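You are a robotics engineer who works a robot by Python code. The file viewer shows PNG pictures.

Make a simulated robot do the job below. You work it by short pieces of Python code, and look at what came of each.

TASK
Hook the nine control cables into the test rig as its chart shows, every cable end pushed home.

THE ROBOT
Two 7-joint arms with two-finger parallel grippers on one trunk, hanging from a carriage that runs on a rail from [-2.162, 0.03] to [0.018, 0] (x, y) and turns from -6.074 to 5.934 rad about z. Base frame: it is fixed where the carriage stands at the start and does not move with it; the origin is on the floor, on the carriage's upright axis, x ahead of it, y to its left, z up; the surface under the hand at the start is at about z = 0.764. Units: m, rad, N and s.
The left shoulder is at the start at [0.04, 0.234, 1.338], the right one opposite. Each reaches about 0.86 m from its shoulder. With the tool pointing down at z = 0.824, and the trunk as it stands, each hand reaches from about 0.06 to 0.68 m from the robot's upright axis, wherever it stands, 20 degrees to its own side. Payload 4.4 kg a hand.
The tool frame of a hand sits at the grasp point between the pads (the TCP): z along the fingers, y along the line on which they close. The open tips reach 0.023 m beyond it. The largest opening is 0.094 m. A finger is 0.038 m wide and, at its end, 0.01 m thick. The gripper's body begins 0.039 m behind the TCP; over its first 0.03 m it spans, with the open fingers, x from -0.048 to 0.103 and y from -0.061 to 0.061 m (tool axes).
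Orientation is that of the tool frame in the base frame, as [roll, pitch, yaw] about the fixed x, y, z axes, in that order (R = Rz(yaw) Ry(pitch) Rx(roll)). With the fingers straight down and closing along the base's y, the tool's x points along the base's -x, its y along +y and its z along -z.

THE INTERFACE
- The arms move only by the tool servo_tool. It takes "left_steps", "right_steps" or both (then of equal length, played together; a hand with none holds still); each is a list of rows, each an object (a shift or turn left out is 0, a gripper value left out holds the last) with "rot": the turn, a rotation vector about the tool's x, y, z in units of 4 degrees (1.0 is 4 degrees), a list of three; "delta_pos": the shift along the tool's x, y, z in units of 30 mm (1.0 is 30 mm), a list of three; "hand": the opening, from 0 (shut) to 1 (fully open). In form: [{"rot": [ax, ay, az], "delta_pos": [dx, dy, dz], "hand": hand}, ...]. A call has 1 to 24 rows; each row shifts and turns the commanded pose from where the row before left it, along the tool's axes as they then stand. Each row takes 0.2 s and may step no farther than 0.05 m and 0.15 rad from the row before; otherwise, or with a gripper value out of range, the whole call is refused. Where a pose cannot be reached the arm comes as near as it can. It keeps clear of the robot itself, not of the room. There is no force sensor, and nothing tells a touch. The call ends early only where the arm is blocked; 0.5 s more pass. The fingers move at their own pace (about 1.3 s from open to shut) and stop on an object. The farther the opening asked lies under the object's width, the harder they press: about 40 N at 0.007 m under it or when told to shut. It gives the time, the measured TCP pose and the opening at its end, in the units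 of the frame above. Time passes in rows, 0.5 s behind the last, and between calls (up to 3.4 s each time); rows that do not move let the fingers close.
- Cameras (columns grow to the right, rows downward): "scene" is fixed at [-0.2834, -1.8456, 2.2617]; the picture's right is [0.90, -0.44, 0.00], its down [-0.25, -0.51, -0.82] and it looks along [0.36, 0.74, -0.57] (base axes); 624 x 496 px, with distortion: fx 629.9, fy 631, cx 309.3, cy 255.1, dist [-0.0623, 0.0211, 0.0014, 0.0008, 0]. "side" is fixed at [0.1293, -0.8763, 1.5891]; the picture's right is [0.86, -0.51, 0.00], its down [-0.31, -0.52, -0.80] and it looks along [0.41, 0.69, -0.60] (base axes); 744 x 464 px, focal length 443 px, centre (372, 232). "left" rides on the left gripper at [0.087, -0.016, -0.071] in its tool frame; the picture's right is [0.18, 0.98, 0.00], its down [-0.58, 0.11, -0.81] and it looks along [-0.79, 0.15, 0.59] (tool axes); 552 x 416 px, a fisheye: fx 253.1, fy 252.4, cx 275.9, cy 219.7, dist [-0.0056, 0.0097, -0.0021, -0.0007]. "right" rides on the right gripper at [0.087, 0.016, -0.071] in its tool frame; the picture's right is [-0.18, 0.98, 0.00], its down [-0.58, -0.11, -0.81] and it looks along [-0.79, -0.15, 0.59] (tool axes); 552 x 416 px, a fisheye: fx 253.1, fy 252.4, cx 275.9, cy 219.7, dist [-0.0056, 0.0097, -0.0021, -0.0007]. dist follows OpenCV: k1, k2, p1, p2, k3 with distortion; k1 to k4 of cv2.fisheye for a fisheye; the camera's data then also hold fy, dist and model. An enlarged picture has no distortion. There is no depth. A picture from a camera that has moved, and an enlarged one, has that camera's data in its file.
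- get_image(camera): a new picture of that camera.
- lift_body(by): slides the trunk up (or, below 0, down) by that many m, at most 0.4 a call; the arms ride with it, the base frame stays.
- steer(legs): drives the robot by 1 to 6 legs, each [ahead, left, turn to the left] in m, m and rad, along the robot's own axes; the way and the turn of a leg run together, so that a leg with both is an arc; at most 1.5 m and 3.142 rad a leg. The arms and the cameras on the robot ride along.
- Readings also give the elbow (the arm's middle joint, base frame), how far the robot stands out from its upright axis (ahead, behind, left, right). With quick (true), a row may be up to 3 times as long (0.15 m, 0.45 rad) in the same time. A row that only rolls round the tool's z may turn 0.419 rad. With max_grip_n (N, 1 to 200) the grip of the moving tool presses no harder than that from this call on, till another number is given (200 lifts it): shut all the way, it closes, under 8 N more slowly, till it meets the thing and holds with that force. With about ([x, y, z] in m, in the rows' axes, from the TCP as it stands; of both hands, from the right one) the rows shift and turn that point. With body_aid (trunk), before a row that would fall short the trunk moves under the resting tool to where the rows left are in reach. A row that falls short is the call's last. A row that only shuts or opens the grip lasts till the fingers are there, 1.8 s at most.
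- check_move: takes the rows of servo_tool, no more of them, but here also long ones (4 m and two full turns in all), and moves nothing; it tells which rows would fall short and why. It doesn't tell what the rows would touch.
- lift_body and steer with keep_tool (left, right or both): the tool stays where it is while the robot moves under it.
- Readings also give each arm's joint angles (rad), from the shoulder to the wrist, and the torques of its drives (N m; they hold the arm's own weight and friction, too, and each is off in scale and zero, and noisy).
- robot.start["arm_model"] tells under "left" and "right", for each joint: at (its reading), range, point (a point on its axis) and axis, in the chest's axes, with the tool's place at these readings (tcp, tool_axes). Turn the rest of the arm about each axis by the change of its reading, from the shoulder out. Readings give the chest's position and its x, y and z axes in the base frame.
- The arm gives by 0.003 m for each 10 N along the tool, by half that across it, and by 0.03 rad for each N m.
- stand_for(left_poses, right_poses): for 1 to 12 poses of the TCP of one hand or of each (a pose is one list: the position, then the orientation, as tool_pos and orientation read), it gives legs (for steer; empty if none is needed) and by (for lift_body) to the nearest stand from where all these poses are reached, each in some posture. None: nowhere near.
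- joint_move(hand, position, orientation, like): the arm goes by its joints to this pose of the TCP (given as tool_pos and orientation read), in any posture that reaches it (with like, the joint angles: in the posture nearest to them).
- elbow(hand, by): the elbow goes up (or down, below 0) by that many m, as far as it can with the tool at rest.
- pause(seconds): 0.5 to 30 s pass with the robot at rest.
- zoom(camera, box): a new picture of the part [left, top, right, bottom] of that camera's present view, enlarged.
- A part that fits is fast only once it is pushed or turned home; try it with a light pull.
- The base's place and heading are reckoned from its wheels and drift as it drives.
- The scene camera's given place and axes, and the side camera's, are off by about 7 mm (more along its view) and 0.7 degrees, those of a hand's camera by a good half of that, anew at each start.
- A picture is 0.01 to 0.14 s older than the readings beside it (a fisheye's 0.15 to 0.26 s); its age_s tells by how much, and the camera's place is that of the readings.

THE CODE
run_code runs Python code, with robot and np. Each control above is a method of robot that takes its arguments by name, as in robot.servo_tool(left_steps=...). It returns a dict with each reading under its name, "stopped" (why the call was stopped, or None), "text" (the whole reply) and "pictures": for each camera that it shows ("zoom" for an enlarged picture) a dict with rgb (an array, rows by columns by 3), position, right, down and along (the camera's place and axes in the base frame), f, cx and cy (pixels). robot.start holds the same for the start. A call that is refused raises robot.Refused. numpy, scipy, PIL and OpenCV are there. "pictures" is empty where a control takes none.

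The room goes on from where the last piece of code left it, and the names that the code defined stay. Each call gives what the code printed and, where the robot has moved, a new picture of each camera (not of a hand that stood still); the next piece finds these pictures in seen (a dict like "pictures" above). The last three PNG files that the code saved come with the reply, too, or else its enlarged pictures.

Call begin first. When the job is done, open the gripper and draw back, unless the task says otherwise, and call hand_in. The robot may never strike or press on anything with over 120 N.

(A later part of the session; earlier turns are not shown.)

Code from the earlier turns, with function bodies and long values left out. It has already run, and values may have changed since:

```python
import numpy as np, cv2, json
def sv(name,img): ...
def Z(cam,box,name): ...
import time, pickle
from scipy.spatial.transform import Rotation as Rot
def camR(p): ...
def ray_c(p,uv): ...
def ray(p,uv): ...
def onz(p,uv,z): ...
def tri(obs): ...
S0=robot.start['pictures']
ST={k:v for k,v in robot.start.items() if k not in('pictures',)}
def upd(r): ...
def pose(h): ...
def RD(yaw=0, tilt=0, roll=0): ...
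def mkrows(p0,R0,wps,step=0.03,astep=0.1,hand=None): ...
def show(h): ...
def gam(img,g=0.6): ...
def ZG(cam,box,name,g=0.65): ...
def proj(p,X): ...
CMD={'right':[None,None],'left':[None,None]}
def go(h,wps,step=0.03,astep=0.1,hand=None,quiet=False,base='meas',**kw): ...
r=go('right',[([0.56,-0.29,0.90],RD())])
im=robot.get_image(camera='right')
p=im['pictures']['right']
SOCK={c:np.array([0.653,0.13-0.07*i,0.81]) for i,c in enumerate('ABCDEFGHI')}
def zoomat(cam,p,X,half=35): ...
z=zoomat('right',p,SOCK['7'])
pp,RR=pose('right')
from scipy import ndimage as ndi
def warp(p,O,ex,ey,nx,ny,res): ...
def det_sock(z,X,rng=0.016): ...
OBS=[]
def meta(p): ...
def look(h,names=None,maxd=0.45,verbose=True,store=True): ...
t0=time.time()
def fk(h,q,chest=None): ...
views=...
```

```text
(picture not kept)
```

```python
from scipy.optimize import least_squares
def orth(R): 
    U,_,V=np.linalg.svd(R);return U@V
for ob in OBS:
    P,R=ob['tcp'];c=ob['cam'];Pf,Rf=fk('right',ob['q'],ob['chest']);Pc,Rc=ob['cmd']
    print('cam-tcp',R.T@(c['position']-P),'cam-cmd',Rc.T@(c['position']-Pc),'fk-cmd',Pf-Pc,np.degrees(Rot.from_matrix(Rf@Rc.T).as_rotvec()).round(2), np.degrees(Rot.from_matrix(Rc.T@orth(camR(c))).as_rotvec()).round(2))
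CAMT={'right':np.array([0.087,0.016,-0.071]),'left':np.array([0.087,-0.016,-0.071])}
CAMR={h:orth(Rot.from_euler('xyz',robot.start[h+'_orientation']).as_matrix().T@camR(S0[h])) for h in('left','right')}
def src(ob,mode):
    h=ob['h']
    if mode=='cam': return ob['cam']['position'],orth(camR(ob['cam']))
    P,R={'tcp':ob['tcp'],'cmd':ob['cmd']}.get(mode) or fk(h,ob['q'],ob['chest'])
    return P+R@CAMT[h],R@CAMR[h]
def BA(obs,mode,verbose=True):
    names=sorted({n for ob in obs for n in ob['d']})
    x0=np.r_[np.zeros(6),np.concatenate([SOCK[n] for n in names])]
    def res(x):
        o=[]
        for ob in obs:
            P,R=src(ob,mode);P=P+R@x[:3];R=R@Rot.from_rotvec(x[3:6]).as_matrix()
            for n,d in ob['d'].items():
                i=names.index(n);o.append(np.cross(d,R.T@(x[6+3*i:9+3*i]-P)))
        return np.r_[np.concatenate(o)*1000,x[:3]/0.01*0.3,x[3:6]/0.02*0.3,(x[6:]-x0[6:])/0.05*0.3]
    s=least_squares(res,x0);N=sum(len(ob['d']) for ob in obs)
    print(mode,'rms',np.sqrt((s.fun[:3*N]**2).sum()/(2*N)).round(3),s.x[:3],np.degrees(s.x[3:6]))
    if verbose:
        for i,n in enumerate(names): print(n,s.x[6+3*i:9+3*i])
    return s
for m in['cam','tcp','cmd','fk']: BA(OBS,m,m in('cam','cmd'))
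```

```text
cam-tcp [ 0.0858  0.0148 -0.0722] cam-cmd [ 0.0857  0.0153 -0.0736] fk-cmd [0.0006 0.0018 0.0024] [ 0.18  0.16 -0.  ] [-38.69 -46.49  92.37]
cam-tcp [ 0.0864  0.014  -0.0733] cam-cmd [ 0.0878  0.0147 -0.0739] fk-cmd [-0.0011  0.0011  0.0023] [0.07 0.02 0.09] [-38.84 -46.75  92.31]
cam-tcp [ 0.0857  0.0153 -0.0722] cam-cmd [ 0.0868  0.0156 -0.0727] fk-cmd [-0.0005  0.0011  0.0017] [-0.32 -0.22  0.14] [-39.06 -47.11  91.93]
cam-tcp [ 0.0872  0.0159 -0.0709] cam-cmd [ 0.0886  0.0169 -0.072 ] fk-cmd [-0.0017  0.0008  0.0014] [ 0.02 -0.1  -0.08] [-38.89 -46.88  92.34]
cam-tcp [ 0.0866  0.0152 -0.0707] cam-cmd [ 0.0862  0.0151 -0.0728] fk-cmd [-0.0011  0.0016  0.0024] [ 0.16 -0.01  0.07] [-38.92 -46.76  92.34]
cam-tcp [ 0.0858  0.0152 -0.0726] cam-cmd [ 0.087   0.0149 -0.0745] fk-cmd [-0.0017  0.0013  0.0025] [ 0.25 -0.21  0.22] [-39.31 -46.71  92.35]
cam-tcp [ 0.0874  0.0146 -0.0723] cam-cmd [ 0.0894  0.0161 -0.073 ] fk-cmd [-0.0015  0.0013  0.0022] [ 0.03 -0.24 -0.19] [-39.05 -47.02  92.36]
cam-tcp [ 0.0865  0.0171 -0.0723] cam-cmd [ 0.087   0.0177 -0.0733] fk-cmd [-0.0011  0.0017  0.0016] [-0.08 -0.26  0.  ] [-38.89 -47.23  92.24]
cam rms 1.16 [-0.0017 -0.0143  0.0063] [-1.8795  0.254   0.8609]
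3 [0.7001 0.023  0.881 ]
4 [ 0.6942 -0.0472  0.8805]
5 [ 0.7021 -0.1155  0.8749]
6 [ 0.7022 -0.1904  0.8753]
7 [ 0.6934 -0.2621  0.8779]
8 [ 0.6938 -0.334   0.8772]
C [ 0.6531 -0.0123  0.8023]
D [ 0.6531 -0.0815  0.7978]
E [ 0.6507 -0.1521  0.7987]
F [ 0.6486 -0.2229  0.7982]
G [ 0.6482 -0.294   0.7971]
H [ 0.6451 -0.3655  0.7976]
I [ 0.644  -0.4387  0.7975]
tcp rms 1.033 [-0.0042 -0.0046  0.0045] [-0.9201  0.9656  0.7768]
cmd rms 1.16 [-0.0022 -0.0117  0.0048] [-2.2973  0.0131  0.9872]
3 [0.7027 0.0205 0.8821]
4 [ 0.6978 -0.0486  0.8807]
5 [ 0.7033 -0.1178  0.8747]
6 [ 0.6996 -0.192   0.8786]
7 [ 0.6921 -0.2636  0.8801]
8 [ 0.6923 -0.335   0.8793]
C [ 0.656  -0.0145  0.8032]
D [ 0.6538 -0.0838  0.8001]
E [ 0.6515 -0.1542  0.8001]
F [ 0.6487 -0.2249  0.8009]
G [ 0.6478 -0.2955  0.7997]
H [ 0.6435 -0.3661  0.801 ]
I [ 0.6387 -0.4361  0.8019]
fk rms 1.048 [-0.004  -0.0137  0.0064] [-2.3454  0.1994  1.0067]
at 16 s; pictures: none, as the robot has not moved
```

```python
s=BA(OBS,'cmd',False);i=0
for k,ob in enumerate(OBS):
    o=[]
    for n in ob['d']:
        o.append((n,round(float(np.linalg.norm(s.fun[i:i+3])),1)));i+=3
    print(k,o)
```

```text
cmd rms 1.16 [-0.0022 -0.0117  0.0048] [-2.2973  0.0131  0.9872]
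0 [('D', 1.5), ('F', 1.4), ('G', 1.4), ('H', 1.0)]
1 [('E', 1.6), ('G', 0.6), ('H', 0.6), ('I', 0.4)]
2 [('E', 2.7), ('G', 1.1), ('H', 0.7), ('I', 0.4)]
3 [('F', 2.2), ('G', 1.7), ('H', 1.8)]
4 [('D', 1.6), ('E', 1.3), ('F', 0.9), ('G', 1.3), ('H', 1.6), ('6', 1.6), ('7', 1.1), ('8', 1.7)]
5 [('E', 2.9), ('F', 2.2), ('G', 1.6), ('H', 0.4), ('5', 0.4), ('7', 0.9), ('8', 2.0)]
6 [('C', 0.0), ('D', 1.5), ('E', 1.4), ('F', 2.0), ('G', 1.9), ('3', 0.0), ('4', 2.7), ('6', 0.5), ('7', 1.3), ('8', 0.7)]
7 [('D', 3.9), ('E', 1.9), ('F', 0.4), ('G', 1.5), ('4', 2.7), ('5', 0.4), ('6', 1.1), ('8', 3.4)]
at 16 s; pictures: none, as the robot has not moved
```

```python
def BA2(obs,mode,sp=0.0005,sr=0.002,intr=False,verbose=True,sig=0.1):
    names=sorted({n for ob in obs for n in ob['d']});M=len(names)
    x0=np.r_[np.zeros(10),np.concatenate([SOCK[n] for n in names]),np.zeros(6*len(obs))]
    def res(x):
        o=[]
        for k,ob in enumerate(obs):
            e=x[10+3*M+6*k:16+3*M+6*k]
            P,R=src(ob,mode);P=P+R@x[:3]+e[:3];R=Rot.from_rotvec(e[3:]).as_matrix()@R@Rot.from_rotvec(x[3:6]).as_matrix()
            for n,d in ob['d'].items():
                th=np.arccos(d[2]);u=d[:2]/np.linalg.norm(d[:2])*th
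                u=u*(1+x[6]+x[7]*th**2)+x[8:10];th=np.linalg.norm(u);d=np.r_[u/th*np.sin(th),np.cos(th)]
                i=names.index(n);o.append(np.cross(d,R.T@(x[10+3*i:13+3*i]-P)))
        e=x[10+3*M:].reshape(-1,6)
        return np.r_[np.concatenate(o)*1000/sig,x[:3]/0.005,x[3:6]/0.01,x[6:10]/(0.03 if intr else 1e-6),(x[10:10+3*M]-x0[10:10+3*M])/0.02,e[:,:3].ravel()/sp,e[:,3:].ravel()/sr]
    s=least_squares(res,x0,x_scale=0.001);N=sum(len(ob['d']) for ob in obs)
    print(mode,'rms',(sig*np.sqrt((s.fun[:3*N]**2).sum()/(2*N))).round(3),'cost',s.cost.round(1),s.x[:3],np.degrees(s.x[3:6]),s.x[6:10])
    if verbose:
        for i,n in enumerate(names): print(n,s.x[10+3*i:13+3*i])
        e=s.x[10+3*M:].reshape(-1,6);print(np.c_[e[:,:3]*1000,np.degrees(e[:,3:])].round(2))
    return s
BA2(OBS,'cam',0.01,0.05,False);BA2(OBS,'cam',0.01,0.05,True);
```

```text
cam rms 0.035 cost 7.5 [0.0012 0.0006 0.0027] [-0.0338  0.0511 -0.031 ] [0. 0. 0. 0.]
3 [0.6989 0.0271 0.8853]
4 [ 0.7001 -0.0426  0.8844]
5 [ 0.6975 -0.1146  0.8859]
6 [ 0.6976 -0.1861  0.8856]
7 [ 0.6959 -0.2576  0.8863]
8 [ 0.6952 -0.3295  0.8866]
C [ 0.6521 -0.0076  0.8051]
D [ 0.6528 -0.0775  0.8033]
E [ 0.6517 -0.1491  0.8037]
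F [ 0.6507 -0.2207  0.8041]
G [ 0.6497 -0.2924  0.8045]
H [ 0.6489 -0.3641  0.8047]
I [ 0.646  -0.4341  0.8064]
[[-0.41  0.76  0.02 -0.1  -0.02  0.41]
 [ 1.01 -1.07 -3.19 -0.05 -0.44  0.72]
 [ 1.77 -4.24  0.74 -0.02  0.59  0.86]
 [ 1.21  3.81 -0.78  0.08 -0.09 -1.6 ]
 [-0.31  1.41 -0.3  -0.21 -0.33  0.73]
 [-0.68  0.79 -0.03 -0.15 -0.56  0.66]
 [ 3.94  1.11  1.37 -0.5   0.45  0.67]
 [ 1.92 -0.33 -1.33  1.06 -0.3  -0.93]]
cam rms 0.035 cost 7.1 [0.0014 0.0003 0.0021] [-0.0282  0.0566 -0.0333] [-0.0085  0.0072 -0.0016  0.0024]
3 [0.6992 0.0268 0.8853]
4 [ 0.7004 -0.0432  0.8843]
5 [ 0.6977 -0.1152  0.8858]
6 [ 0.6979 -0.1865  0.8854]
7 [ 0.6962 -0.2578  0.886 ]
8 [ 0.6955 -0.3294  0.8863]
C [ 0.6524 -0.008   0.805 ]
D [ 0.6532 -0.078   0.8032]
E [ 0.6522 -0.1495  0.8036]
F [ 0.6513 -0.221   0.8039]
G [ 0.6504 -0.2925  0.8043]
H [ 0.6495 -0.3641  0.8046]
I [ 0.6466 -0.434   0.8064]
[[-0.55  1.11  0.21 -0.13  0.02  0.41]
 [ 0.91 -0.26 -3.15 -0.16 -0.46  0.64]
 [ 2.19 -2.92  0.46 -0.15  0.57  0.72]
 [ 1.15  2.97 -0.66  0.13 -0.08 -1.43]
 [-0.76  1.21 -0.4  -0.16 -0.29  0.79]
 [-0.9   1.16  0.01 -0.16 -0.49  0.66]
 [ 3.72  1.25  1.42 -0.45  0.51  0.68]
 [ 1.35 -1.47 -0.92  1.2  -0.21 -0.78]]
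at 16 s; pictures: none, as the robot has not moved
```

```python
OBS_old=OBS[:];OBS.clear()
def wait(t=1.0): return upd(robot.pause(seconds=t))
for c in 'ABCDEFGHI': SOCK[c][0]=0.651
for c in '123456789': SOCK[c][0]=0.697
wait();ob=look('right',maxd=0.33,verbose=False)
for P,R in views[::-1][1:]+[([0.56,-0.29,0.90],RD())]:
    go('right',[(P,R)],base='cmd',quiet=True); wait(); show('right'); ob=look('right',maxd=0.33,verbose=False); print(list(ob['d']))
for m in['cam','tcp','cmd','fk']: BA(OBS,m,m in('cmd',))
BA2(OBS,'cmd');
sv('a.png',np.zeros((8,8,3),np.uint8))
```

```text
right t 19.6 p [ 0.5696 -0.1999  0.9605] yaw,tilt,roll [-15.05   9.97  10.12] w 0.0939 elbow [0.3197, -0.4499, 1.2059]
['C', 'D', 'E', 'F', 'G', '3', '4', '6', '7', '8']
right t 22.1 p [ 0.5999 -0.3002  0.9702] yaw,tilt,roll [-0.15  0.11  0.21] w 0.0939 elbow [0.3266, -0.4554, 1.2298]
['E', 'F', 'G', 'H', '5', '7', '8']
right t 24.4 p [ 0.55   -0.2198  0.9311] yaw,tilt,roll [-0.15 14.9  -0.09] w 0.0939 elbow [0.3122, -0.4574, 1.2016]
['D', 'E', 'F', 'G', 'H', '6', '7', '8']
right t 27.1 p [ 0.5185 -0.329   0.8713] yaw,tilt,roll [24.67 -0.    0.03] w 0.0939 elbow [0.2887, -0.487, 1.2048]
['F', 'G', 'H']
right t 30.0 p [ 0.5195 -0.2887  0.8711] yaw,tilt,roll [-20.03   0.06  -0.09] w 0.0939 elbow [0.2945, -0.4703, 1.189]
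['E', 'G', 'H', 'I']
right t 32.2 p [ 0.5591 -0.3578  0.8616] yaw,tilt,roll [ 0.03 -0.11  0.03] w 0.0939 elbow [0.2983, -0.4622, 1.1942]
['E', 'G', 'H', 'I']
right t 34.2 p [ 0.5596 -0.2901  0.9001] yaw,tilt,roll [ 0.09 -0.06  0.09] w 0.0939 elbow [0.3128, -0.4554, 1.206]
['D', 'F', 'G', 'H', '5']
cam rms 0.457 [ 0.001  -0.0028  0.0071] [-0.892   0.5814 -0.4439]
tcp rms 0.384 [0.0009 0.0007 0.0093] [ 0.1997  0.6919 -0.2471]
cmd rms 0.256 [ 0.0008 -0.0016  0.0077] [-0.6263  0.592  -0.2051]
3 [0.6987 0.0216 0.8818]
4 [ 0.7013 -0.0464  0.8803]
5 [ 0.6943 -0.119   0.8845]
6 [ 0.6937 -0.1884  0.8843]
7 [ 0.6924 -0.2578  0.8847]
8 [ 0.6915 -0.3273  0.885 ]
C [ 0.6527 -0.0131  0.803 ]
D [ 0.6513 -0.0827  0.8041]
E [ 0.6506 -0.152   0.8033]
F [ 0.6493 -0.2219  0.8044]
G [ 0.6489 -0.2918  0.8038]
H [ 0.6487 -0.362   0.8036]
I [ 0.6493 -0.4338  0.8025]
fk rms 0.626 [ 0.0004 -0.0016  0.0094] [-0.525   0.4095 -0.1166]
cmd rms 0.037 cost 14.0 [0.0003 0.0018 0.0073] [-0.2503  0.7238 -0.3192] [0. 0. 0. 0.]
3 [0.6989 0.0228 0.8839]
4 [ 0.6958 -0.049   0.8856]
5 [ 0.696  -0.1183  0.8852]
6 [ 0.6949 -0.1882  0.8857]
7 [ 0.6939 -0.2584  0.886 ]
8 [ 0.6932 -0.328   0.8862]
C [ 0.6528 -0.0117  0.8042]
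D [ 0.6515 -0.0822  0.805 ]
E [ 0.6505 -0.1521  0.8055]
F [ 0.6497 -0.222   0.8057]
G [ 0.649  -0.2919  0.806 ]
H [ 0.6481 -0.3617  0.8063]
I [ 0.6484 -0.4326  0.8058]
[[ 0.15  0.01 -0.19 -0.1  -0.    0.02]
 [-0.04  0.22  0.28  0.06 -0.03  0.05]
 [ 0.05 -0.35 -0.11  0.06 -0.03 -0.11]
 [-0.07  0.3   0.12 -0.05  0.04 -0.  ]
 [ 0.08 -0.01 -0.07  0.04  0.   -0.04]
 [-0.08 -0.12  0.32 -0.06 -0.05 -0.04]
 [-0.08  0.37  0.24 -0.01 -0.03  0.04]
 [-0.01 -0.39 -0.59  0.02  0.08  0.1 ]]
at 34 s; pictures: scene, right, side, a.png
```

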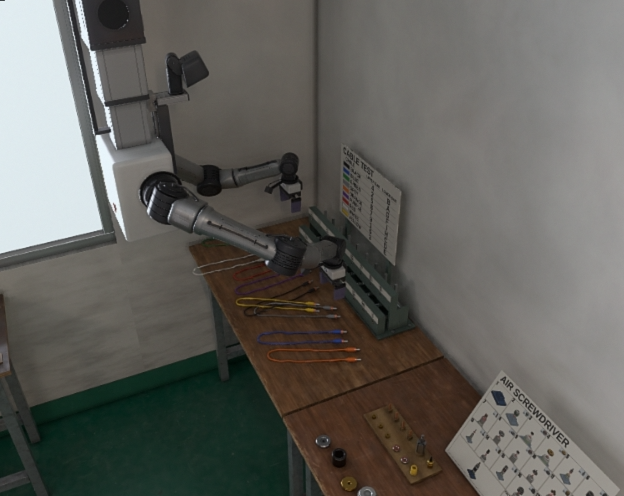

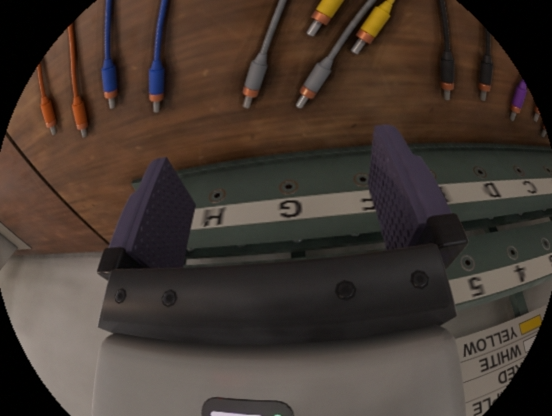

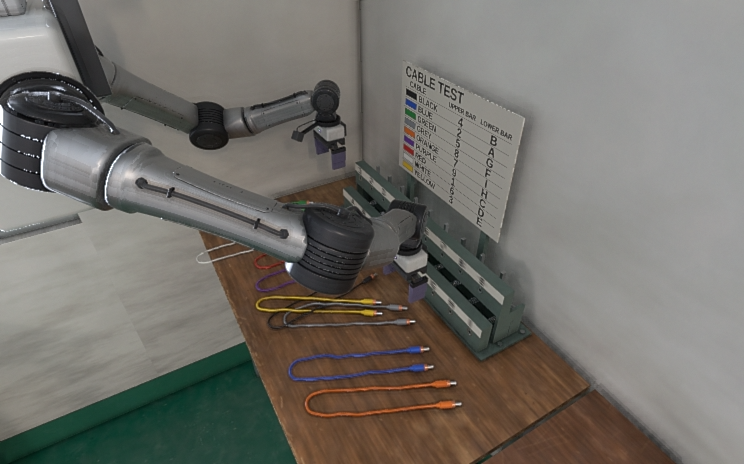

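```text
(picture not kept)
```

```python
def fitG(obs):
    c0=np.mean([ob['cmd'][0] for ob in obs],0)
    def res(x):
        Rg=Rot.from_rotvec(x[3:]).as_matrix();o=[]
        for ob in obs:
            P=c0+Rg@(ob['cmd'][0]-c0)+x[:3];R=Rg@ob['cmd'][1]
            o+=[(P-ob['tcp'][0])/0.0005,Rot.from_matrix(R@ob['tcp'][1].T).as_rotvec()/0.0025]
        return np.concatenate(o)
    s=least_squares(res,np.zeros(6));print('G',s.x[:3]*1000,np.degrees(s.x[3:]),np.sqrt(np.mean(s.fun**2)))
    Rg=Rot.from_rotvec(s.x[3:]).as_matrix()
    return lambda c:[c0+Rg@(c[0]-c0)+s.x[:3],Rg@c[1]]
G=fitG(OBS+OBS_old[:1])
for ob in OBS: ob['cmd']=G(ob['cmd'])
CMD['right']=G(CMD['right'])
def rigpts(x):
    # x: Ex,Ey,Ez,yaw,pitch,dxu,dyu,dzu, (roll)
    R=Rot.from_euler('zx',[x[3],x[8] if len(x)>8 else 0]).as_matrix();S={}
    for i,c in enumerate('ABCDEFGHI'):
        S[c]=np.array(x[:3])+R@np.array([0,(4-i)*x[4],0])
        S[str(i+1)]=S[c]+R@np.array(x[5:8])
    return S
HE={'right':np.zeros(6),'left':np.zeros(6)}
def campose(h,c,he=None):
    he=HE[h] if he is None else he
    P,R=c;P=P+R@CAMT[h];R=R@CAMR[h]
    return P+R@he[:3],R@Rot.from_rotvec(he[3:6]).as_matrix()
def BA3(obs,h,rig0,fixrig=False,sp=0.0004,sr=0.0012,sig=0.05):
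    x0=np.r_[HE[h],rig0,np.zeros(6*len(obs))]
    def res(x):
        S=rigpts(x[6:15]);o=[]
        for k,ob in enumerate(obs):
            e=x[15+6*k:21+6*k];P,R=campose(h,[ob['cmd'][0]+e[:3],Rot.from_rotvec(e[3:]).as_matrix()@ob['cmd'][1]],x[:6])
            for n,d in ob['d'].items(): o.append(np.cross(d,R.T@(S[n]-P)))
        e=x[15:].reshape(-1,6)
        w=np.array([.02,.02,.02,.05,.002,.01,.01,.01,.001]) if not fixrig else np.array([.001,.001,.001,.002,1e-6,1e-6,1e-6,1e-6,.001])
        return np.r_[np.concatenate(o)*1000/sig,x[:3]/0.005,x[3:6]/0.01,(x[6:15]-rig0)/w,e[:,:3].ravel()/sp,e[:,3:].ravel()/sr]
    s=least_squares(res,x0,x_scale=0.001);N=sum(len(ob['d']) for ob in obs)
    C=np.linalg.inv(s.jac.T@s.jac);sd=np.sqrt(np.diag(C))
    print('rms',(sig*np.sqrt((s.fun[:3*N]**2).sum()/(2*N))).round(3),'he',s.x[:3]*1000,np.degrees(s.x[3:6]),'sd',sd[:3]*1000,np.degrees(sd[3:6]))
    print('rig',s.x[6:15],'sd mm',sd[6:15]*1000)
    e=s.x[15:].reshape(-1,6);print(np.c_[e[:,:3]*1000,np.degrees(e[:,3:])].round(2))
    return s
RIG=np.array([0.651,-0.152,0.805,-0.012,0.07,0.045,0.035,0.08,0])
s=BA3(OBS,'right',RIG)
```

```text
G [-0.5111  0.7778  0.8111] [ 0.0364  0.0341 -0.0761] 1.0482775840293184
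rms 0.022 he [0.467  1.0158 8.3193] [-0.2231  0.6683 -0.1507] sd [0.6468 1.03   1.1208] [0.0989 0.1046 0.0861]
rig [ 0.6509 -0.1514  0.8052 -0.015   0.0699  0.0449  0.0339  0.08   -0.0009] sd mm [0.7854 0.6923 1.3496 2.1276 0.1257 0.1646 0.0645 0.1706 0.8499]
[[ 0.2  -0.15 -0.02 -0.08 -0.1   0.06]
 [ 0.03  0.15  0.3   0.05 -0.02  0.02]
 [ 0.1  -0.56  0.04  0.02 -0.03 -0.1 ]
 [-0.19  0.25  0.2  -0.06  0.1  -0.04]
 [ 0.06 -0.01 -0.08  0.05  0.   -0.06]
 [-0.   -0.08  0.3  -0.02 -0.02 -0.01]
 [ 0.11  0.6  -0.04  0.02 -0.    0.07]
 [-0.31 -0.19 -0.69  0.04  0.06  0.07]]
at 34 s; pictures: none, as the robot has not moved
```

```python
HE['right']=s.x[:6].copy();RIG=s.x[6:15].copy();SOCK.update(rigpts(RIG))
def calp(h,p,c=None):
    # picture with calibrated pose
    P,R=campose(h,c or CMD[h]);q=dict(p);q['position']=P;q['right'],q['down'],q['along']=R.T;return q
views2=[([0.53,-0.30,0.90],RD(45,0,0)),([0.53,-0.30,0.90],RD(0,0,25)),([0.53,-0.30,0.90],RD(-45,0,0)),([0.53,-0.26,0.90],RD(0,0,-25)),([0.57,-0.26,0.98],RD(0,35,0)),([0.56,-0.26,0.98],RD(0,-12,0)),([0.57,-0.06,0.96],RD(0,10,0))]
for P,R in views2:
    rows=mkrows(*CMD['right'],[(P,R)]); t=robot.check_move(right_steps=rows)['text']
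    if 'every row' not in t: print(P,t); continue
    go('right',[(P,R)],base='cmd',quiet=True); wait(); show('right'); ob=look('right',maxd=0.33,verbose=False); print(list(ob['d']))
s=BA3(OBS,'right',RIG)
def grip(h,w,**kw):
    r=upd(robot.servo_tool(**{h+'_steps':[{'hand':min(1,w/0.094)}]},**kw)); return r
grip('right',0.014);wait();show('right')
sv('a.png',np.zeros((8,8,3),np.uint8))
```

```text
[0.53, -0.3, 0.9] right hand would fall short: row 8 (row 8: joint 7 at its end (1 is at the shoulder); short by 0.003 m and 0.087 rad; another posture of the arm reaches the last pose; with body_aid the robot looks for a place from which the rows are in reach)
right t 36.6 p [ 0.5297 -0.3015  0.8997] yaw,tilt,roll [ 0.02  0.17 24.84] w 0.0939 elbow [0.2635, -0.4946, 1.1887]
['F', 'G', 'H']
right t 39.7 p [ 0.5304 -0.2992  0.9005] yaw,tilt,roll [-45.13  -0.17   0.15] w 0.0939 elbow [0.296, -0.4745, 1.2051]
['E', 'F', 'H', 'I']
right t 43.0 p [ 0.5299 -0.2611  0.9008] yaw,tilt,roll [  0.03  -0.   -25.01] w 0.0939 elbow [0.3493, -0.4083, 1.2159]
['D', 'F', 'G', 'H', '9']
right t 46.0 p [ 0.5691 -0.2606  0.9806] yaw,tilt,roll [-0.15 35.18 -0.21] w 0.0939 elbow [0.2911, -0.4973, 1.241]
['D', 'E', 'F', 'G', 'H', 'I', '4', '5', '6', '7', '8', '9']
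right t 49.2 p [ 0.5599 -0.2614  0.9807] yaw,tilt,roll [  0.15 -11.86   0.15] w 0.0939 elbow [0.3419, -0.4383, 1.2556]
['F', 'G', 'H', '6', '7', '8']
right t 52.1 p [ 0.5697 -0.0601  0.961 ] yaw,tilt,roll [-0.21  9.91  0.03] w 0.0939 elbow [0.3889, -0.3286, 1.2391]
['A', 'B', 'C', 'D', 'E', 'F', '4', '5']
rms 0.022 he [0.619  1.3093 7.8182] [-0.1185  0.7332 -0.3228] sd [0.3875 0.4336 0.4187] [0.0617 0.0601 0.0523]
rig [ 0.6499 -0.1509  0.8051 -0.0125  0.0699  0.0451  0.034   0.0799 -0.0019] sd mm [0.4367 0.3971 0.4951 1.1175 0.0894 0.1062 0.0463 0.1184 0.7025]
[[-0.01  0.06 -0.25 -0.03 -0.08  0.07]
 [-0.15  0.28  0.07  0.08 -0.    0.01]
 [ 0.17 -0.32 -0.17  0.04 -0.02 -0.12]
 [-0.3   0.35  0.11 -0.01  0.11 -0.03]
 [ 0.    0.1  -0.19  0.1   0.01 -0.09]
 [-0.28 -0.25  0.29 -0.04 -0.01 -0.02]
 [ 0.08  0.61 -0.13  0.04  0.    0.06]
 [-0.43 -0.14 -0.84  0.06  0.07  0.06]
 [ 0.3  -0.58  0.1  -0.13 -0.02  0.04]
 [ 0.26  0.07  0.08  0.05 -0.02 -0.06]
 [ 0.57 -0.61  0.55 -0.06 -0.    0.04]
 [ 0.07  0.42  0.06 -0.11 -0.02 -0.06]
 [-0.05  0.06  0.14  0.09 -0.06  0.07]
 [-0.24 -0.06  0.16 -0.02  0.03 -0.02]]
right t 54.5 p [ 0.5697 -0.0601  0.9609] yaw,tilt,roll [-0.21  9.91  0.03] w 0.0138 elbow [0.3889, -0.3286, 1.2391]
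at 55 s; pictures: scene, right, side, a.png
```

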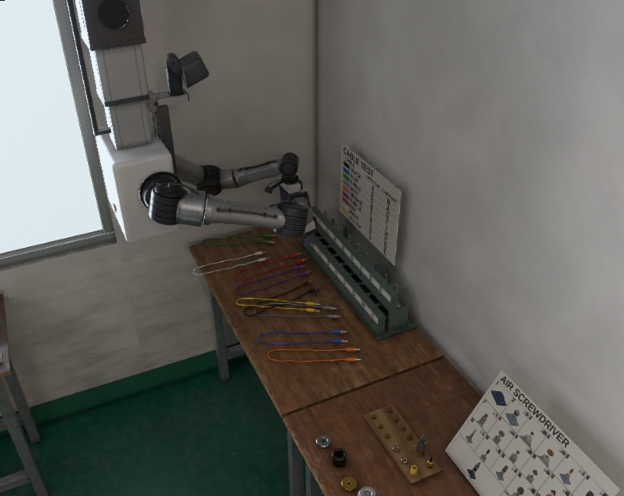

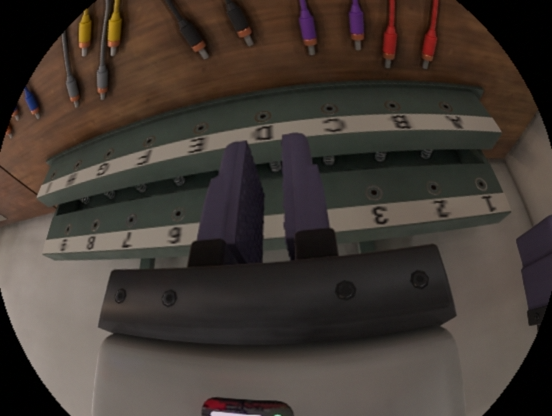

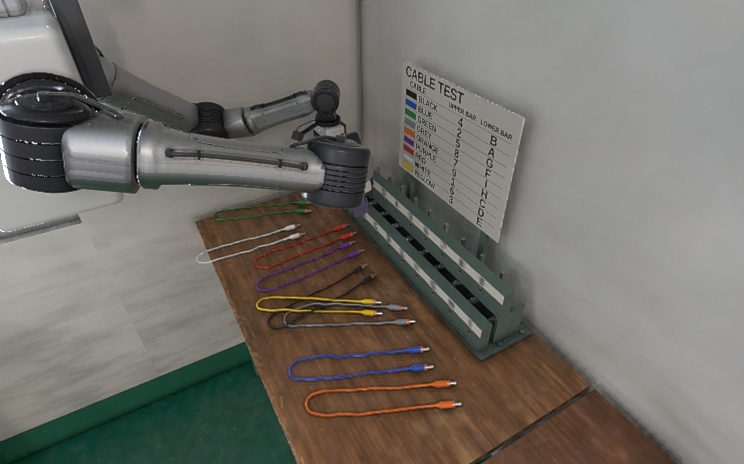

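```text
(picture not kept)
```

```python
HE['right']=s.x[:6].copy();RIG=s.x[6:15].copy();SOCK.update(rigpts(RIG))
def snap(h): return calp(h,robot.get_image(camera=h)['pictures'][h])
def zoomc(h,box):
    return calp(h,robot.zoom(camera=h,box=[int(round(b)) for b in box])['pictures']['zoom'])
def toolcam(h,p): return calp(h,p,[np.zeros(3),np.eye(3)])
def draw(img,p,pts,col=(0,255,0),line=False,r=2):
    uv=proj(p,pts)
    if line: cv2.polylines(img,[np.round(uv*16).astype(np.int32)],False,col,1,cv2.LINE_AA,4)
    else:
        for u in uv: cv2.circle(img,tuple(int(a) for a in np.round(u*16)),r*16,col,1,cv2.LINE_AA,4)
z=toolcam('right',zoomc('right',[195,120,335,260]));img=gam(z['rgb']).copy()
for sy in(1,-1):
    draw(img,z,[[0.019,sy*.0069,-0.03],[0.019,sy*.0069,0.023],[-0.019,sy*.0069,0.023],[-0.019,sy*.0069,-0.03]],line=True)
    draw(img,z,[[0.019,sy*.0069,0.023],[0.019,sy*.0169,0.023]],line=True)
draw(img,z,[[-0.025,0,0.018],[-0.035,0,0.018],[0,0,0.018]],(255,0,0))
sv('a.png',img)
```

```text
at 55 s; pictures: a.png
```

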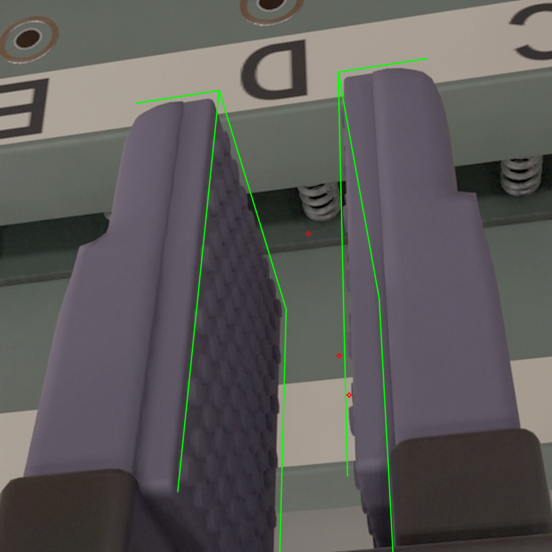

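```python
def mv(h,wps,**k): 
    k.setdefault('base','cmd'); return go(h,wps,**k)
mv('right',[([0.52,-0.25,0.96],RD()),([0.56,-0.49,0.85],RD())],hand=1.0,step=0.04);wait()
def topview(h,X,size=0.08,res=0.00015,p=None):
    p=p or snap(h); X=np.array(X,float); d=np.linalg.norm(X-p['position'])
    z=calp(h,zoomat(h,p,X,half=int(min(200,max(25,size*0.6/d*253)))))
    n=int(size/res)
    return z,warp(z,X,[0,-1,0],[-1,0,0],n,n,res)
zA,w=topview('right',[0.545,-0.485,0.771]);sv('a.png',gam(zA['rgb']))
mv('right',[([0.49,-0.40,0.85],RD(-45))]);wait()
zB,w=topview('right',[0.545,-0.485,0.771]);sv('b.png',gam(zB['rgb']))
```

```text
right t 57.4 p [ 0.5589 -0.4789  0.8558] yaw,tilt,roll [-0.15  0.23  0.21] w 0.0938 elbow [0.2854, -0.4827, 1.2021]
right t 60.5 p [ 0.4884 -0.3903  0.8552] yaw,tilt,roll [-44.9    0.34   0.03] w 0.0938 elbow [0.2566, -0.5157, 1.2128]
at 61 s; pictures: scene, right, side, a.png, b.png
```

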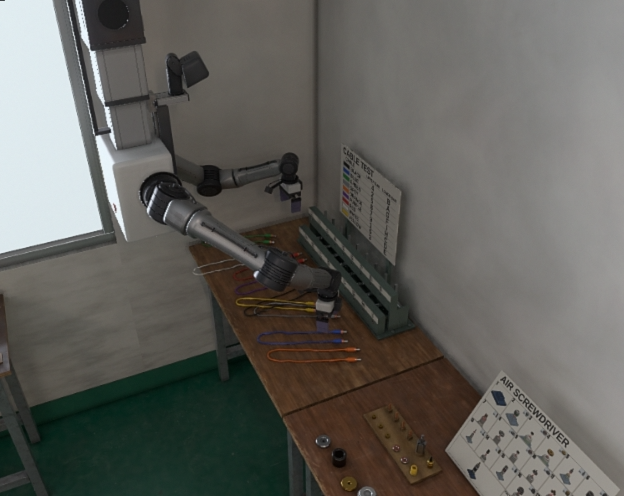

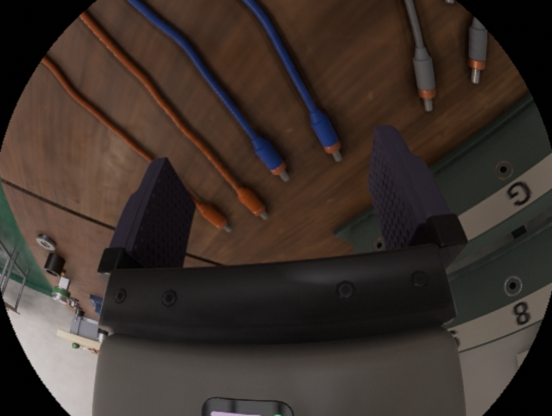

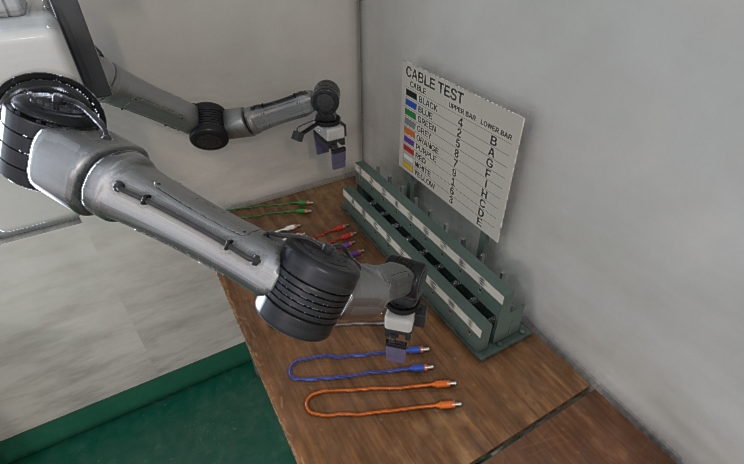

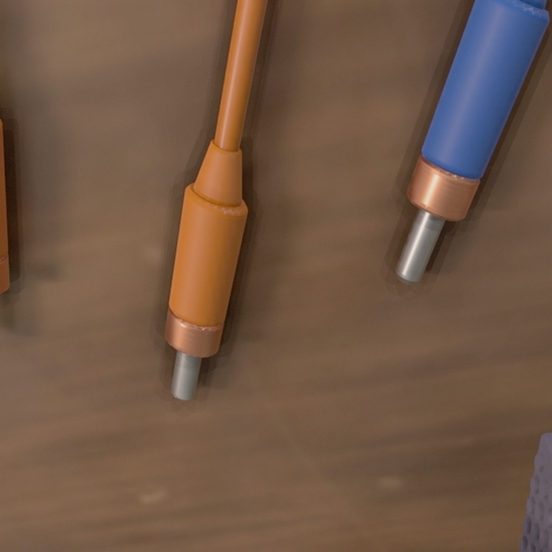

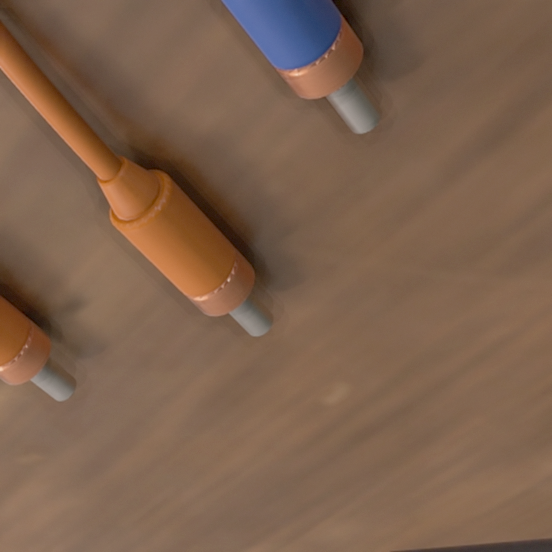

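```python
print(ST['text'])
P,R=pose('right');print('err',P-CMD['right'][0], np.degrees(Rot.from_matrix(R@CMD['right'][1].T).as_rotvec()))
CMD['right'][0]=P.copy()
def err(h):
    P,R=pose(h);return (P-CMD[h][0])*1000,np.degrees(Rot.from_matrix(R@CMD[h][1].T).as_rotvec()).round(2)
r=mv('right',[([0.52,-0.40,0.92],RD())]);print(err('right'));wait();print(err('right'))
r=mv('right',[([0.52,-0.16,0.92],RD())],step=0.04);print(err('right'),r['text'][:60]);wait();print(err('right'))
r=mv('right',[([0.52,-0.40,0.92],RD())],step=0.03);print(err('right'),r['text'][:60]);wait();print(err('right'))
```

```text
t: 61.5
left_tool_pos: [0.6018, 0.1581, 0.9991]
left_orientation: [3.142, 0.0, -3.141]
left_grip_width: 0.0941
left_joint angles: [0.771, 0.225, -0.597, 1.316, 0.579, -1.871, 0.518]
left_joint torques: [22.27, -1.52, 3.18, 6.38, -0.1, 0.5, -0.4]
left_elbow: [0.3153, 0.2982, 1.0916]
right_tool_pos: [0.4885, -0.3905, 0.8551]
right_orientation: [3.14, 0.006, 2.361]
right_grip_width: 0.0938
right_joint angles: [1.073, 0.923, -1.765, 1.426, -1.833, 0.951, -1.742]
right_joint torques: [17.15, 4.67, 6.93, 3.83, -0.04, -0.27, 0.15]
right_elbow: [0.258, -0.5159, 1.2123]
trunk travel left (down, up): [-0.475, 0.295]
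robot x, y, heading: [0.0009, 0.0001, 0.001]
stands out: [0.654, 0.094, 0.38, 0.587]
chest position: [0.0007, -0.0009, 1.3366]
chest axes: [[1.0, 0.0, 0.0], [0.0, 1.0, 0.0], [0.0, 0.0, 1.0]]
err [-0.0015  0.0095  0.0051] [-0.1778 -0.308   0.2756]
right t 63.4 p [ 0.5184 -0.3981  0.9209] yaw,tilt,roll [-0.03  0.17  0.26] w 0.0938 elbow [0.2635, -0.52, 1.2428]
(array([-1.6,  1.9,  0.9]), array([ 0.26, -0.17, -0.03]))
(array([-1.9,  1.9,  0.6]), array([ 0.21, -0.11, -0.15]))
right t 66.1 p [ 0.521  -0.1585  0.9195] yaw,tilt,roll [-0.26  0.11  0.09] w 0.0938 elbow [0.3487, -0.4027, 1.2137]
(array([ 1. ,  1.5, -0.5]), array([ 0.09, -0.11, -0.26])) t: 66.1
left_tool_pos: [0.6019, 0.1582, 0.9991]
left_orienta
(array([0.3, 0.3, 0.1]), array([ 0.21, -0.11, -0.15]))
right t 69.1 p [ 0.5183 -0.4002  0.9197] yaw,tilt,roll [-0.15  0.11  0.32] w 0.0938 elbow [0.2629, -0.5211, 1.2428]
(array([-1.7, -0.2, -0.3]), array([ 0.32, -0.12, -0.15])) t: 69.1
left_tool_pos: [0.6017, 0.1581, 0.999]
left_orientat
(array([-1.9, -0.2, -0.2]), array([ 0.09, -0.11, -0.15]))
at 70 s; pictures: scene, right, side
```

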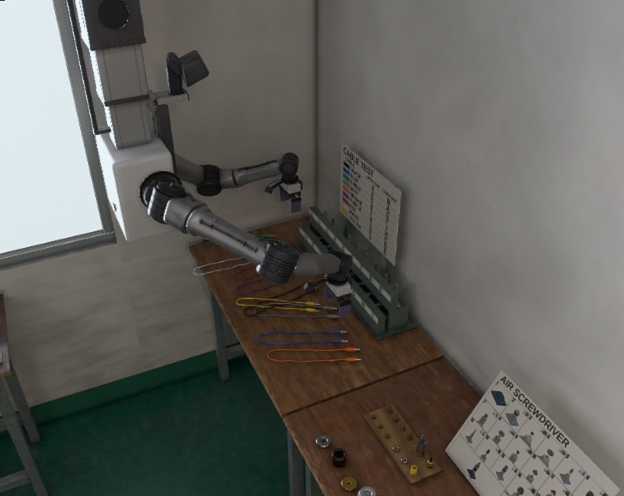

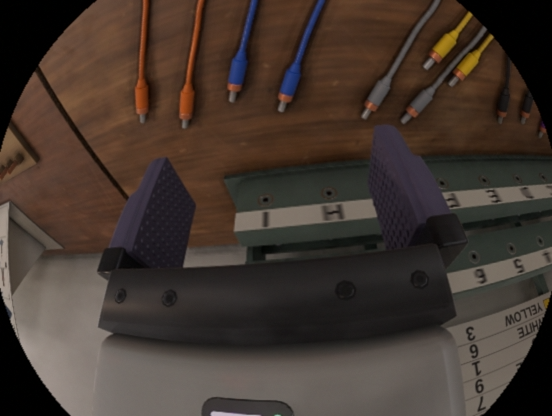

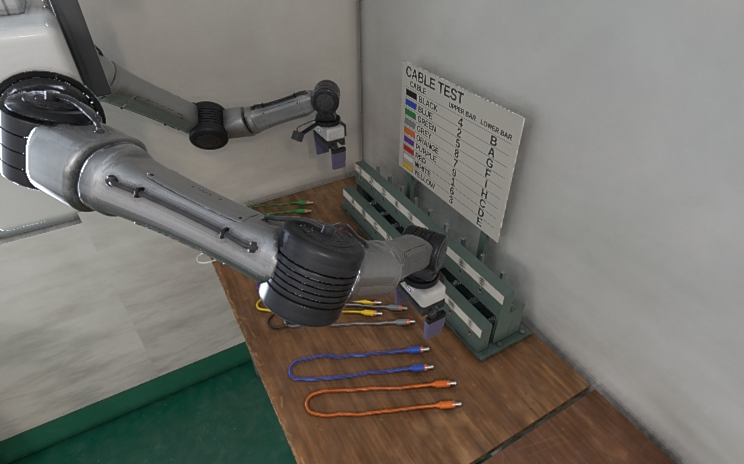

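```python
STD=('t:','left_','right_','trunk travel','robot x','stands out','chest ','right joints allow','left joints allow')
def extra(r):
    x=[l for l in r['text'].split('\n') if l and not l.startswith(STD)]
    if x: print('!!',' | '.join(x))
    return x
def mv(h,wps,step=0.03,astep=0.1,hand=None,quiet=True,settle=0.0,**kw):
    rows=mkrows(*CMD[h],wps,step,astep,hand);ok=True
    for i in range(0,len(rows),24):
        r=upd(robot.servo_tool(**{h+'_steps':rows[i:i+24]},**kw))
        x=extra(r)
        if r['stopped'] or any('short' in l for l in x): print('STOPPED',r['stopped']); ok=False; break
    Rl=[w[1] for w in wps if w[1] is not None]
    CMD[h]=[np.array(wps[-1][0],float),Rl[-1] if Rl else CMD[h][1]]
    if settle: wait(settle)
    if not ok:
        print('err',err(h)); wait(0.5); CMD[h]=list(pose(h))
    e=err(h)
    if not quiet or np.abs(e[0]).max()>2.5 or np.abs(e[1]).max()>0.7: print(h,'at',CMD[h][0],'err',e[0].round(1),e[1],'w',ST[h+'_grip_width'])
    return ok
def chk(h,wps,step=0.15,astep=0.45):
    t=robot.check_move(**{h+'_steps':mkrows(*CMD[h],wps,step,astep)[:24]})['text']; return t
def see_socks(h,names,p=None,verbose=False,rng=0.006):
    p=p or snap(h);D={}
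    for n in names:
        X=SOCK[n];u,v=proj(p,X)[0];dist=np.linalg.norm(X-p['position'])
        if not(25<u<527 and 12<v<270): continue
        z=calp(h,zoomat(h,p,X,half=int(max(25,0.018/dist*253))))
        good,uv,Xd,info=det_sock(z,X,rng)
        if good: D[n]=ray_c(z,uv)[0]
        if verbose: print(n,good,(Xd-X)*1000,info)
    return D
def reloc(h,names=None,nmax=5,sp=0.001,sr=0.004,apply=True,verbose=False,rng=0.006):
    p=snap(h)
    if names is None:
        c=[n for n in SOCK if n not in USED and 25<proj(p,SOCK[n])[0,0]<527 and 12<proj(p,SOCK[n])[0,1]<265]
        names=sorted(c,key=lambda n:np.linalg.norm(SOCK[n]-p['position']))[:nmax+2]
    D=see_socks(h,names,p,verbose,rng)
    if not D: print('no sockets seen');return None
    P0,R0=CMD[h];Pm,Rm=pose(h)
    def res(e):
        P1=P0+e[:3];R1=Rot.from_rotvec(e[3:]).as_matrix()@R0
        P,R=campose(h,[P1,R1])
        return np.r_[np.concatenate([np.cross(d,R.T@(SOCK[n]-P)) for n,d in D.items()])/0.00005,e[:3]/sp,e[3:]/sr,(P1-Pm)/0.0008,Rot.from_matrix(R1@Rm.T).as_rotvec()/0.003]
    s=least_squares(res,np.zeros(6),x_scale=0.001);e=s.x
    print('reloc',list(D),(e[:3]*1000).round(2),np.degrees(e[3:]).round(2),'rms',(0.05*np.sqrt((s.fun[:3*len(D)]**2).sum()/(2*len(D)))).round(3))
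    c=[P0+e[:3],Rot.from_rotvec(e[3:]).as_matrix()@R0]
    if apply: CMD[h]=c
    return c
USED=set()
reloc('right',sp=0.003,sr=0.01)
print(chk('right',[([0.56,-0.49,0.85],RD())]))
mv('right',[([0.56,-0.49,0.85],RD())],settle=1,quiet=False)
reloc('right')
zA,w=topview('right',[0.545,-0.485,0.771]);sv('a.png',gam(zA['rgb']))
mv('right',[([0.52,-0.40,0.85],RD(-45))],settle=1,quiet=False)
reloc('right')
zB,w=topview('right',[0.545,-0.485,0.771]);sv('b.png',gam(zB['rgb']))
```

```text
reloc ['H', 'I', 'F', '6', 'E', '5'] [-0.61  0.88 -0.4 ] [ 0.13 -0.19 -0.17] rms 0.022
right hand would fall short: row 1 (row 1: joint 7 at its end (1 is at the shoulder); short by 0.01 m and 0.0 rad; another posture of the arm reaches the last pose; with body_aid the robot looks for a place from which the rows are in reach)
!! right hand out of reach, approached as far as the arm can: row 5 (row 5: joint 7 at its end (1 is at the shoulder); short by 0.011 m and 0.0 rad)
STOPPED None
err (array([-4. ,  8.4,  6.7]), array([-0.15,  0.17, -0.26]))
right at [ 0.556  -0.4817  0.8568] err [0. 0. 0.] [0. 0. 0.] w 0.0938
reloc ['I', 'G'] [0.35 0.42 0.62] [-0.09 -0.06  0.11] rms 0.008
right at [ 0.52 -0.4   0.85] err [-1.2 -0.8 -0.5] [-0.19 -0.14  0.33] w 0.0938
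reloc ['G', 'I'] [-0.49  0.16 -0.74] [-0.24 -0.05  0.38] rms 0.007
at 76 s; pictures: scene, right, side, a.png, b.png
```

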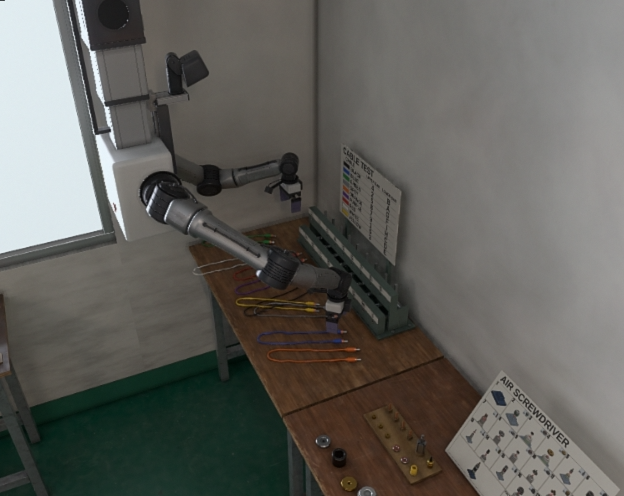

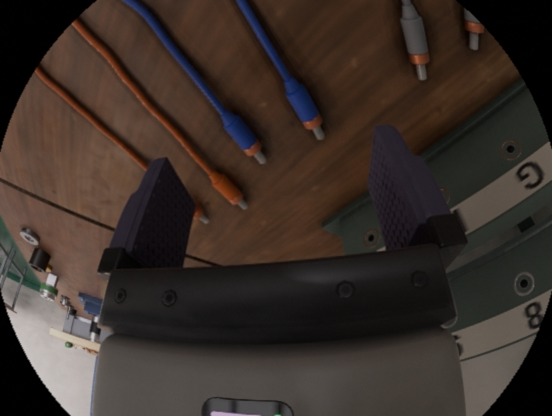

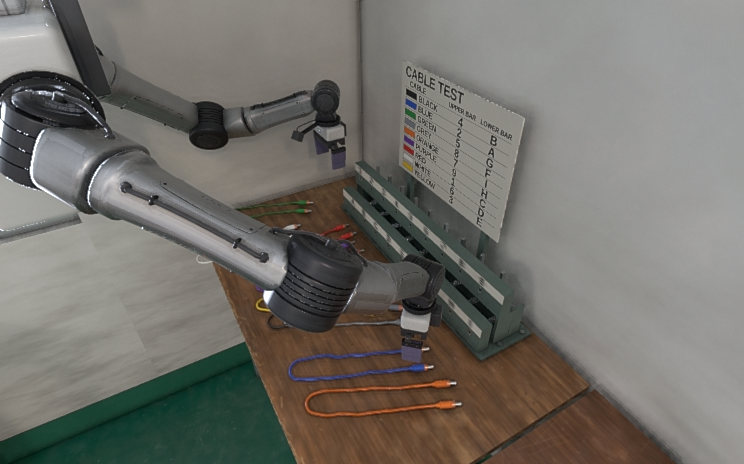

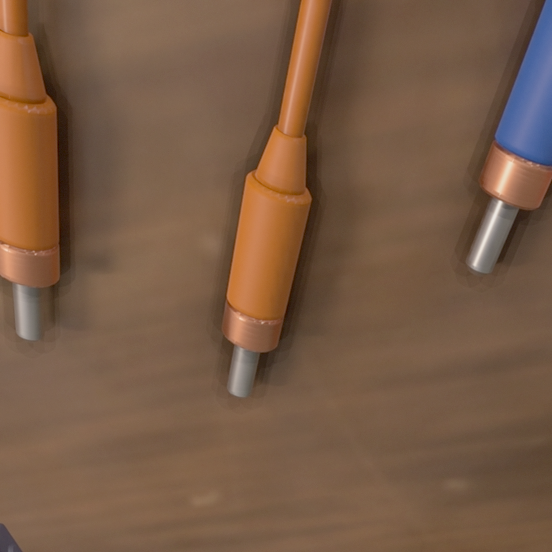

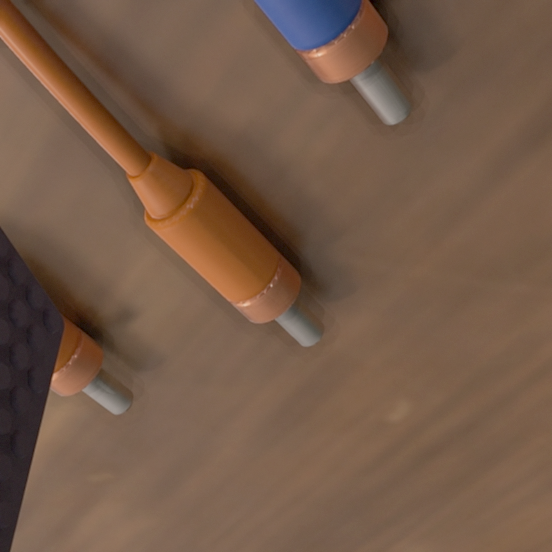

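```python
def hp(w):
    g=w.astype(np.float32).mean(2);return cv2.GaussianBlur(g,(0,0),2)-cv2.GaussianBlur(g,(0,0),15)
best=[]
for zt in np.arange(0.758,0.770,0.001):
    a=hp(warp(zA,[0.595,-0.49,zt],[0,-1,0],[-1,0,0],200,200,0.0002));b=hp(warp(zB,[0.595,-0.49,zt],[0,-1,0],[-1,0,0],200,200,0.0002))
    m=cv2.matchTemplate(a,b[40:-40,40:-40],cv2.TM_CCOEFF_NORMED);_,mx,_,loc=cv2.minMaxLoc(m)
    print(round(zt,4),round(mx,2),(np.array(loc)-40)*0.2)
print(zA['position'],zB['position'])
yaw=np.radians(-25);ex=np.array([np.cos(yaw),np.sin(yaw),0]);ey=np.array([np.sin(yaw),-np.cos(yaw),0])
wa=warp(zA,[0.542,-0.474,0.771],ex,ey,800,300,0.0001);wb=warp(zB,[0.542,-0.474,0.771],ex,ey,800,300,0.0001)
sv('a.png',gam(np.vstack([wa,wb])))
```

```text
0.758 0.21 [ 2.8 -0.2]
0.759 0.23 [2.8 0.2]
0.76 0.24 [3.  0.6]
0.761 0.24 [-5.2  8. ]
0.762 0.23 [-5.2  8. ]
0.763 0.21 [-5.  8.]
0.764 0.18 [-4.6  8. ]
0.765 0.14 [-4.2  8. ]
0.766 0.13 [1. 6.]
0.767 0.17 [1.2 6.4]
0.768 0.19 [1.4 6.8]
0.769 0.21 [2.  7.2]
0.77 0.2 [2.2 7.6]
[ 0.4766 -0.4655  0.9249] [ 0.4733 -0.3325  0.9164]
at 76 s; pictures: a.png
```

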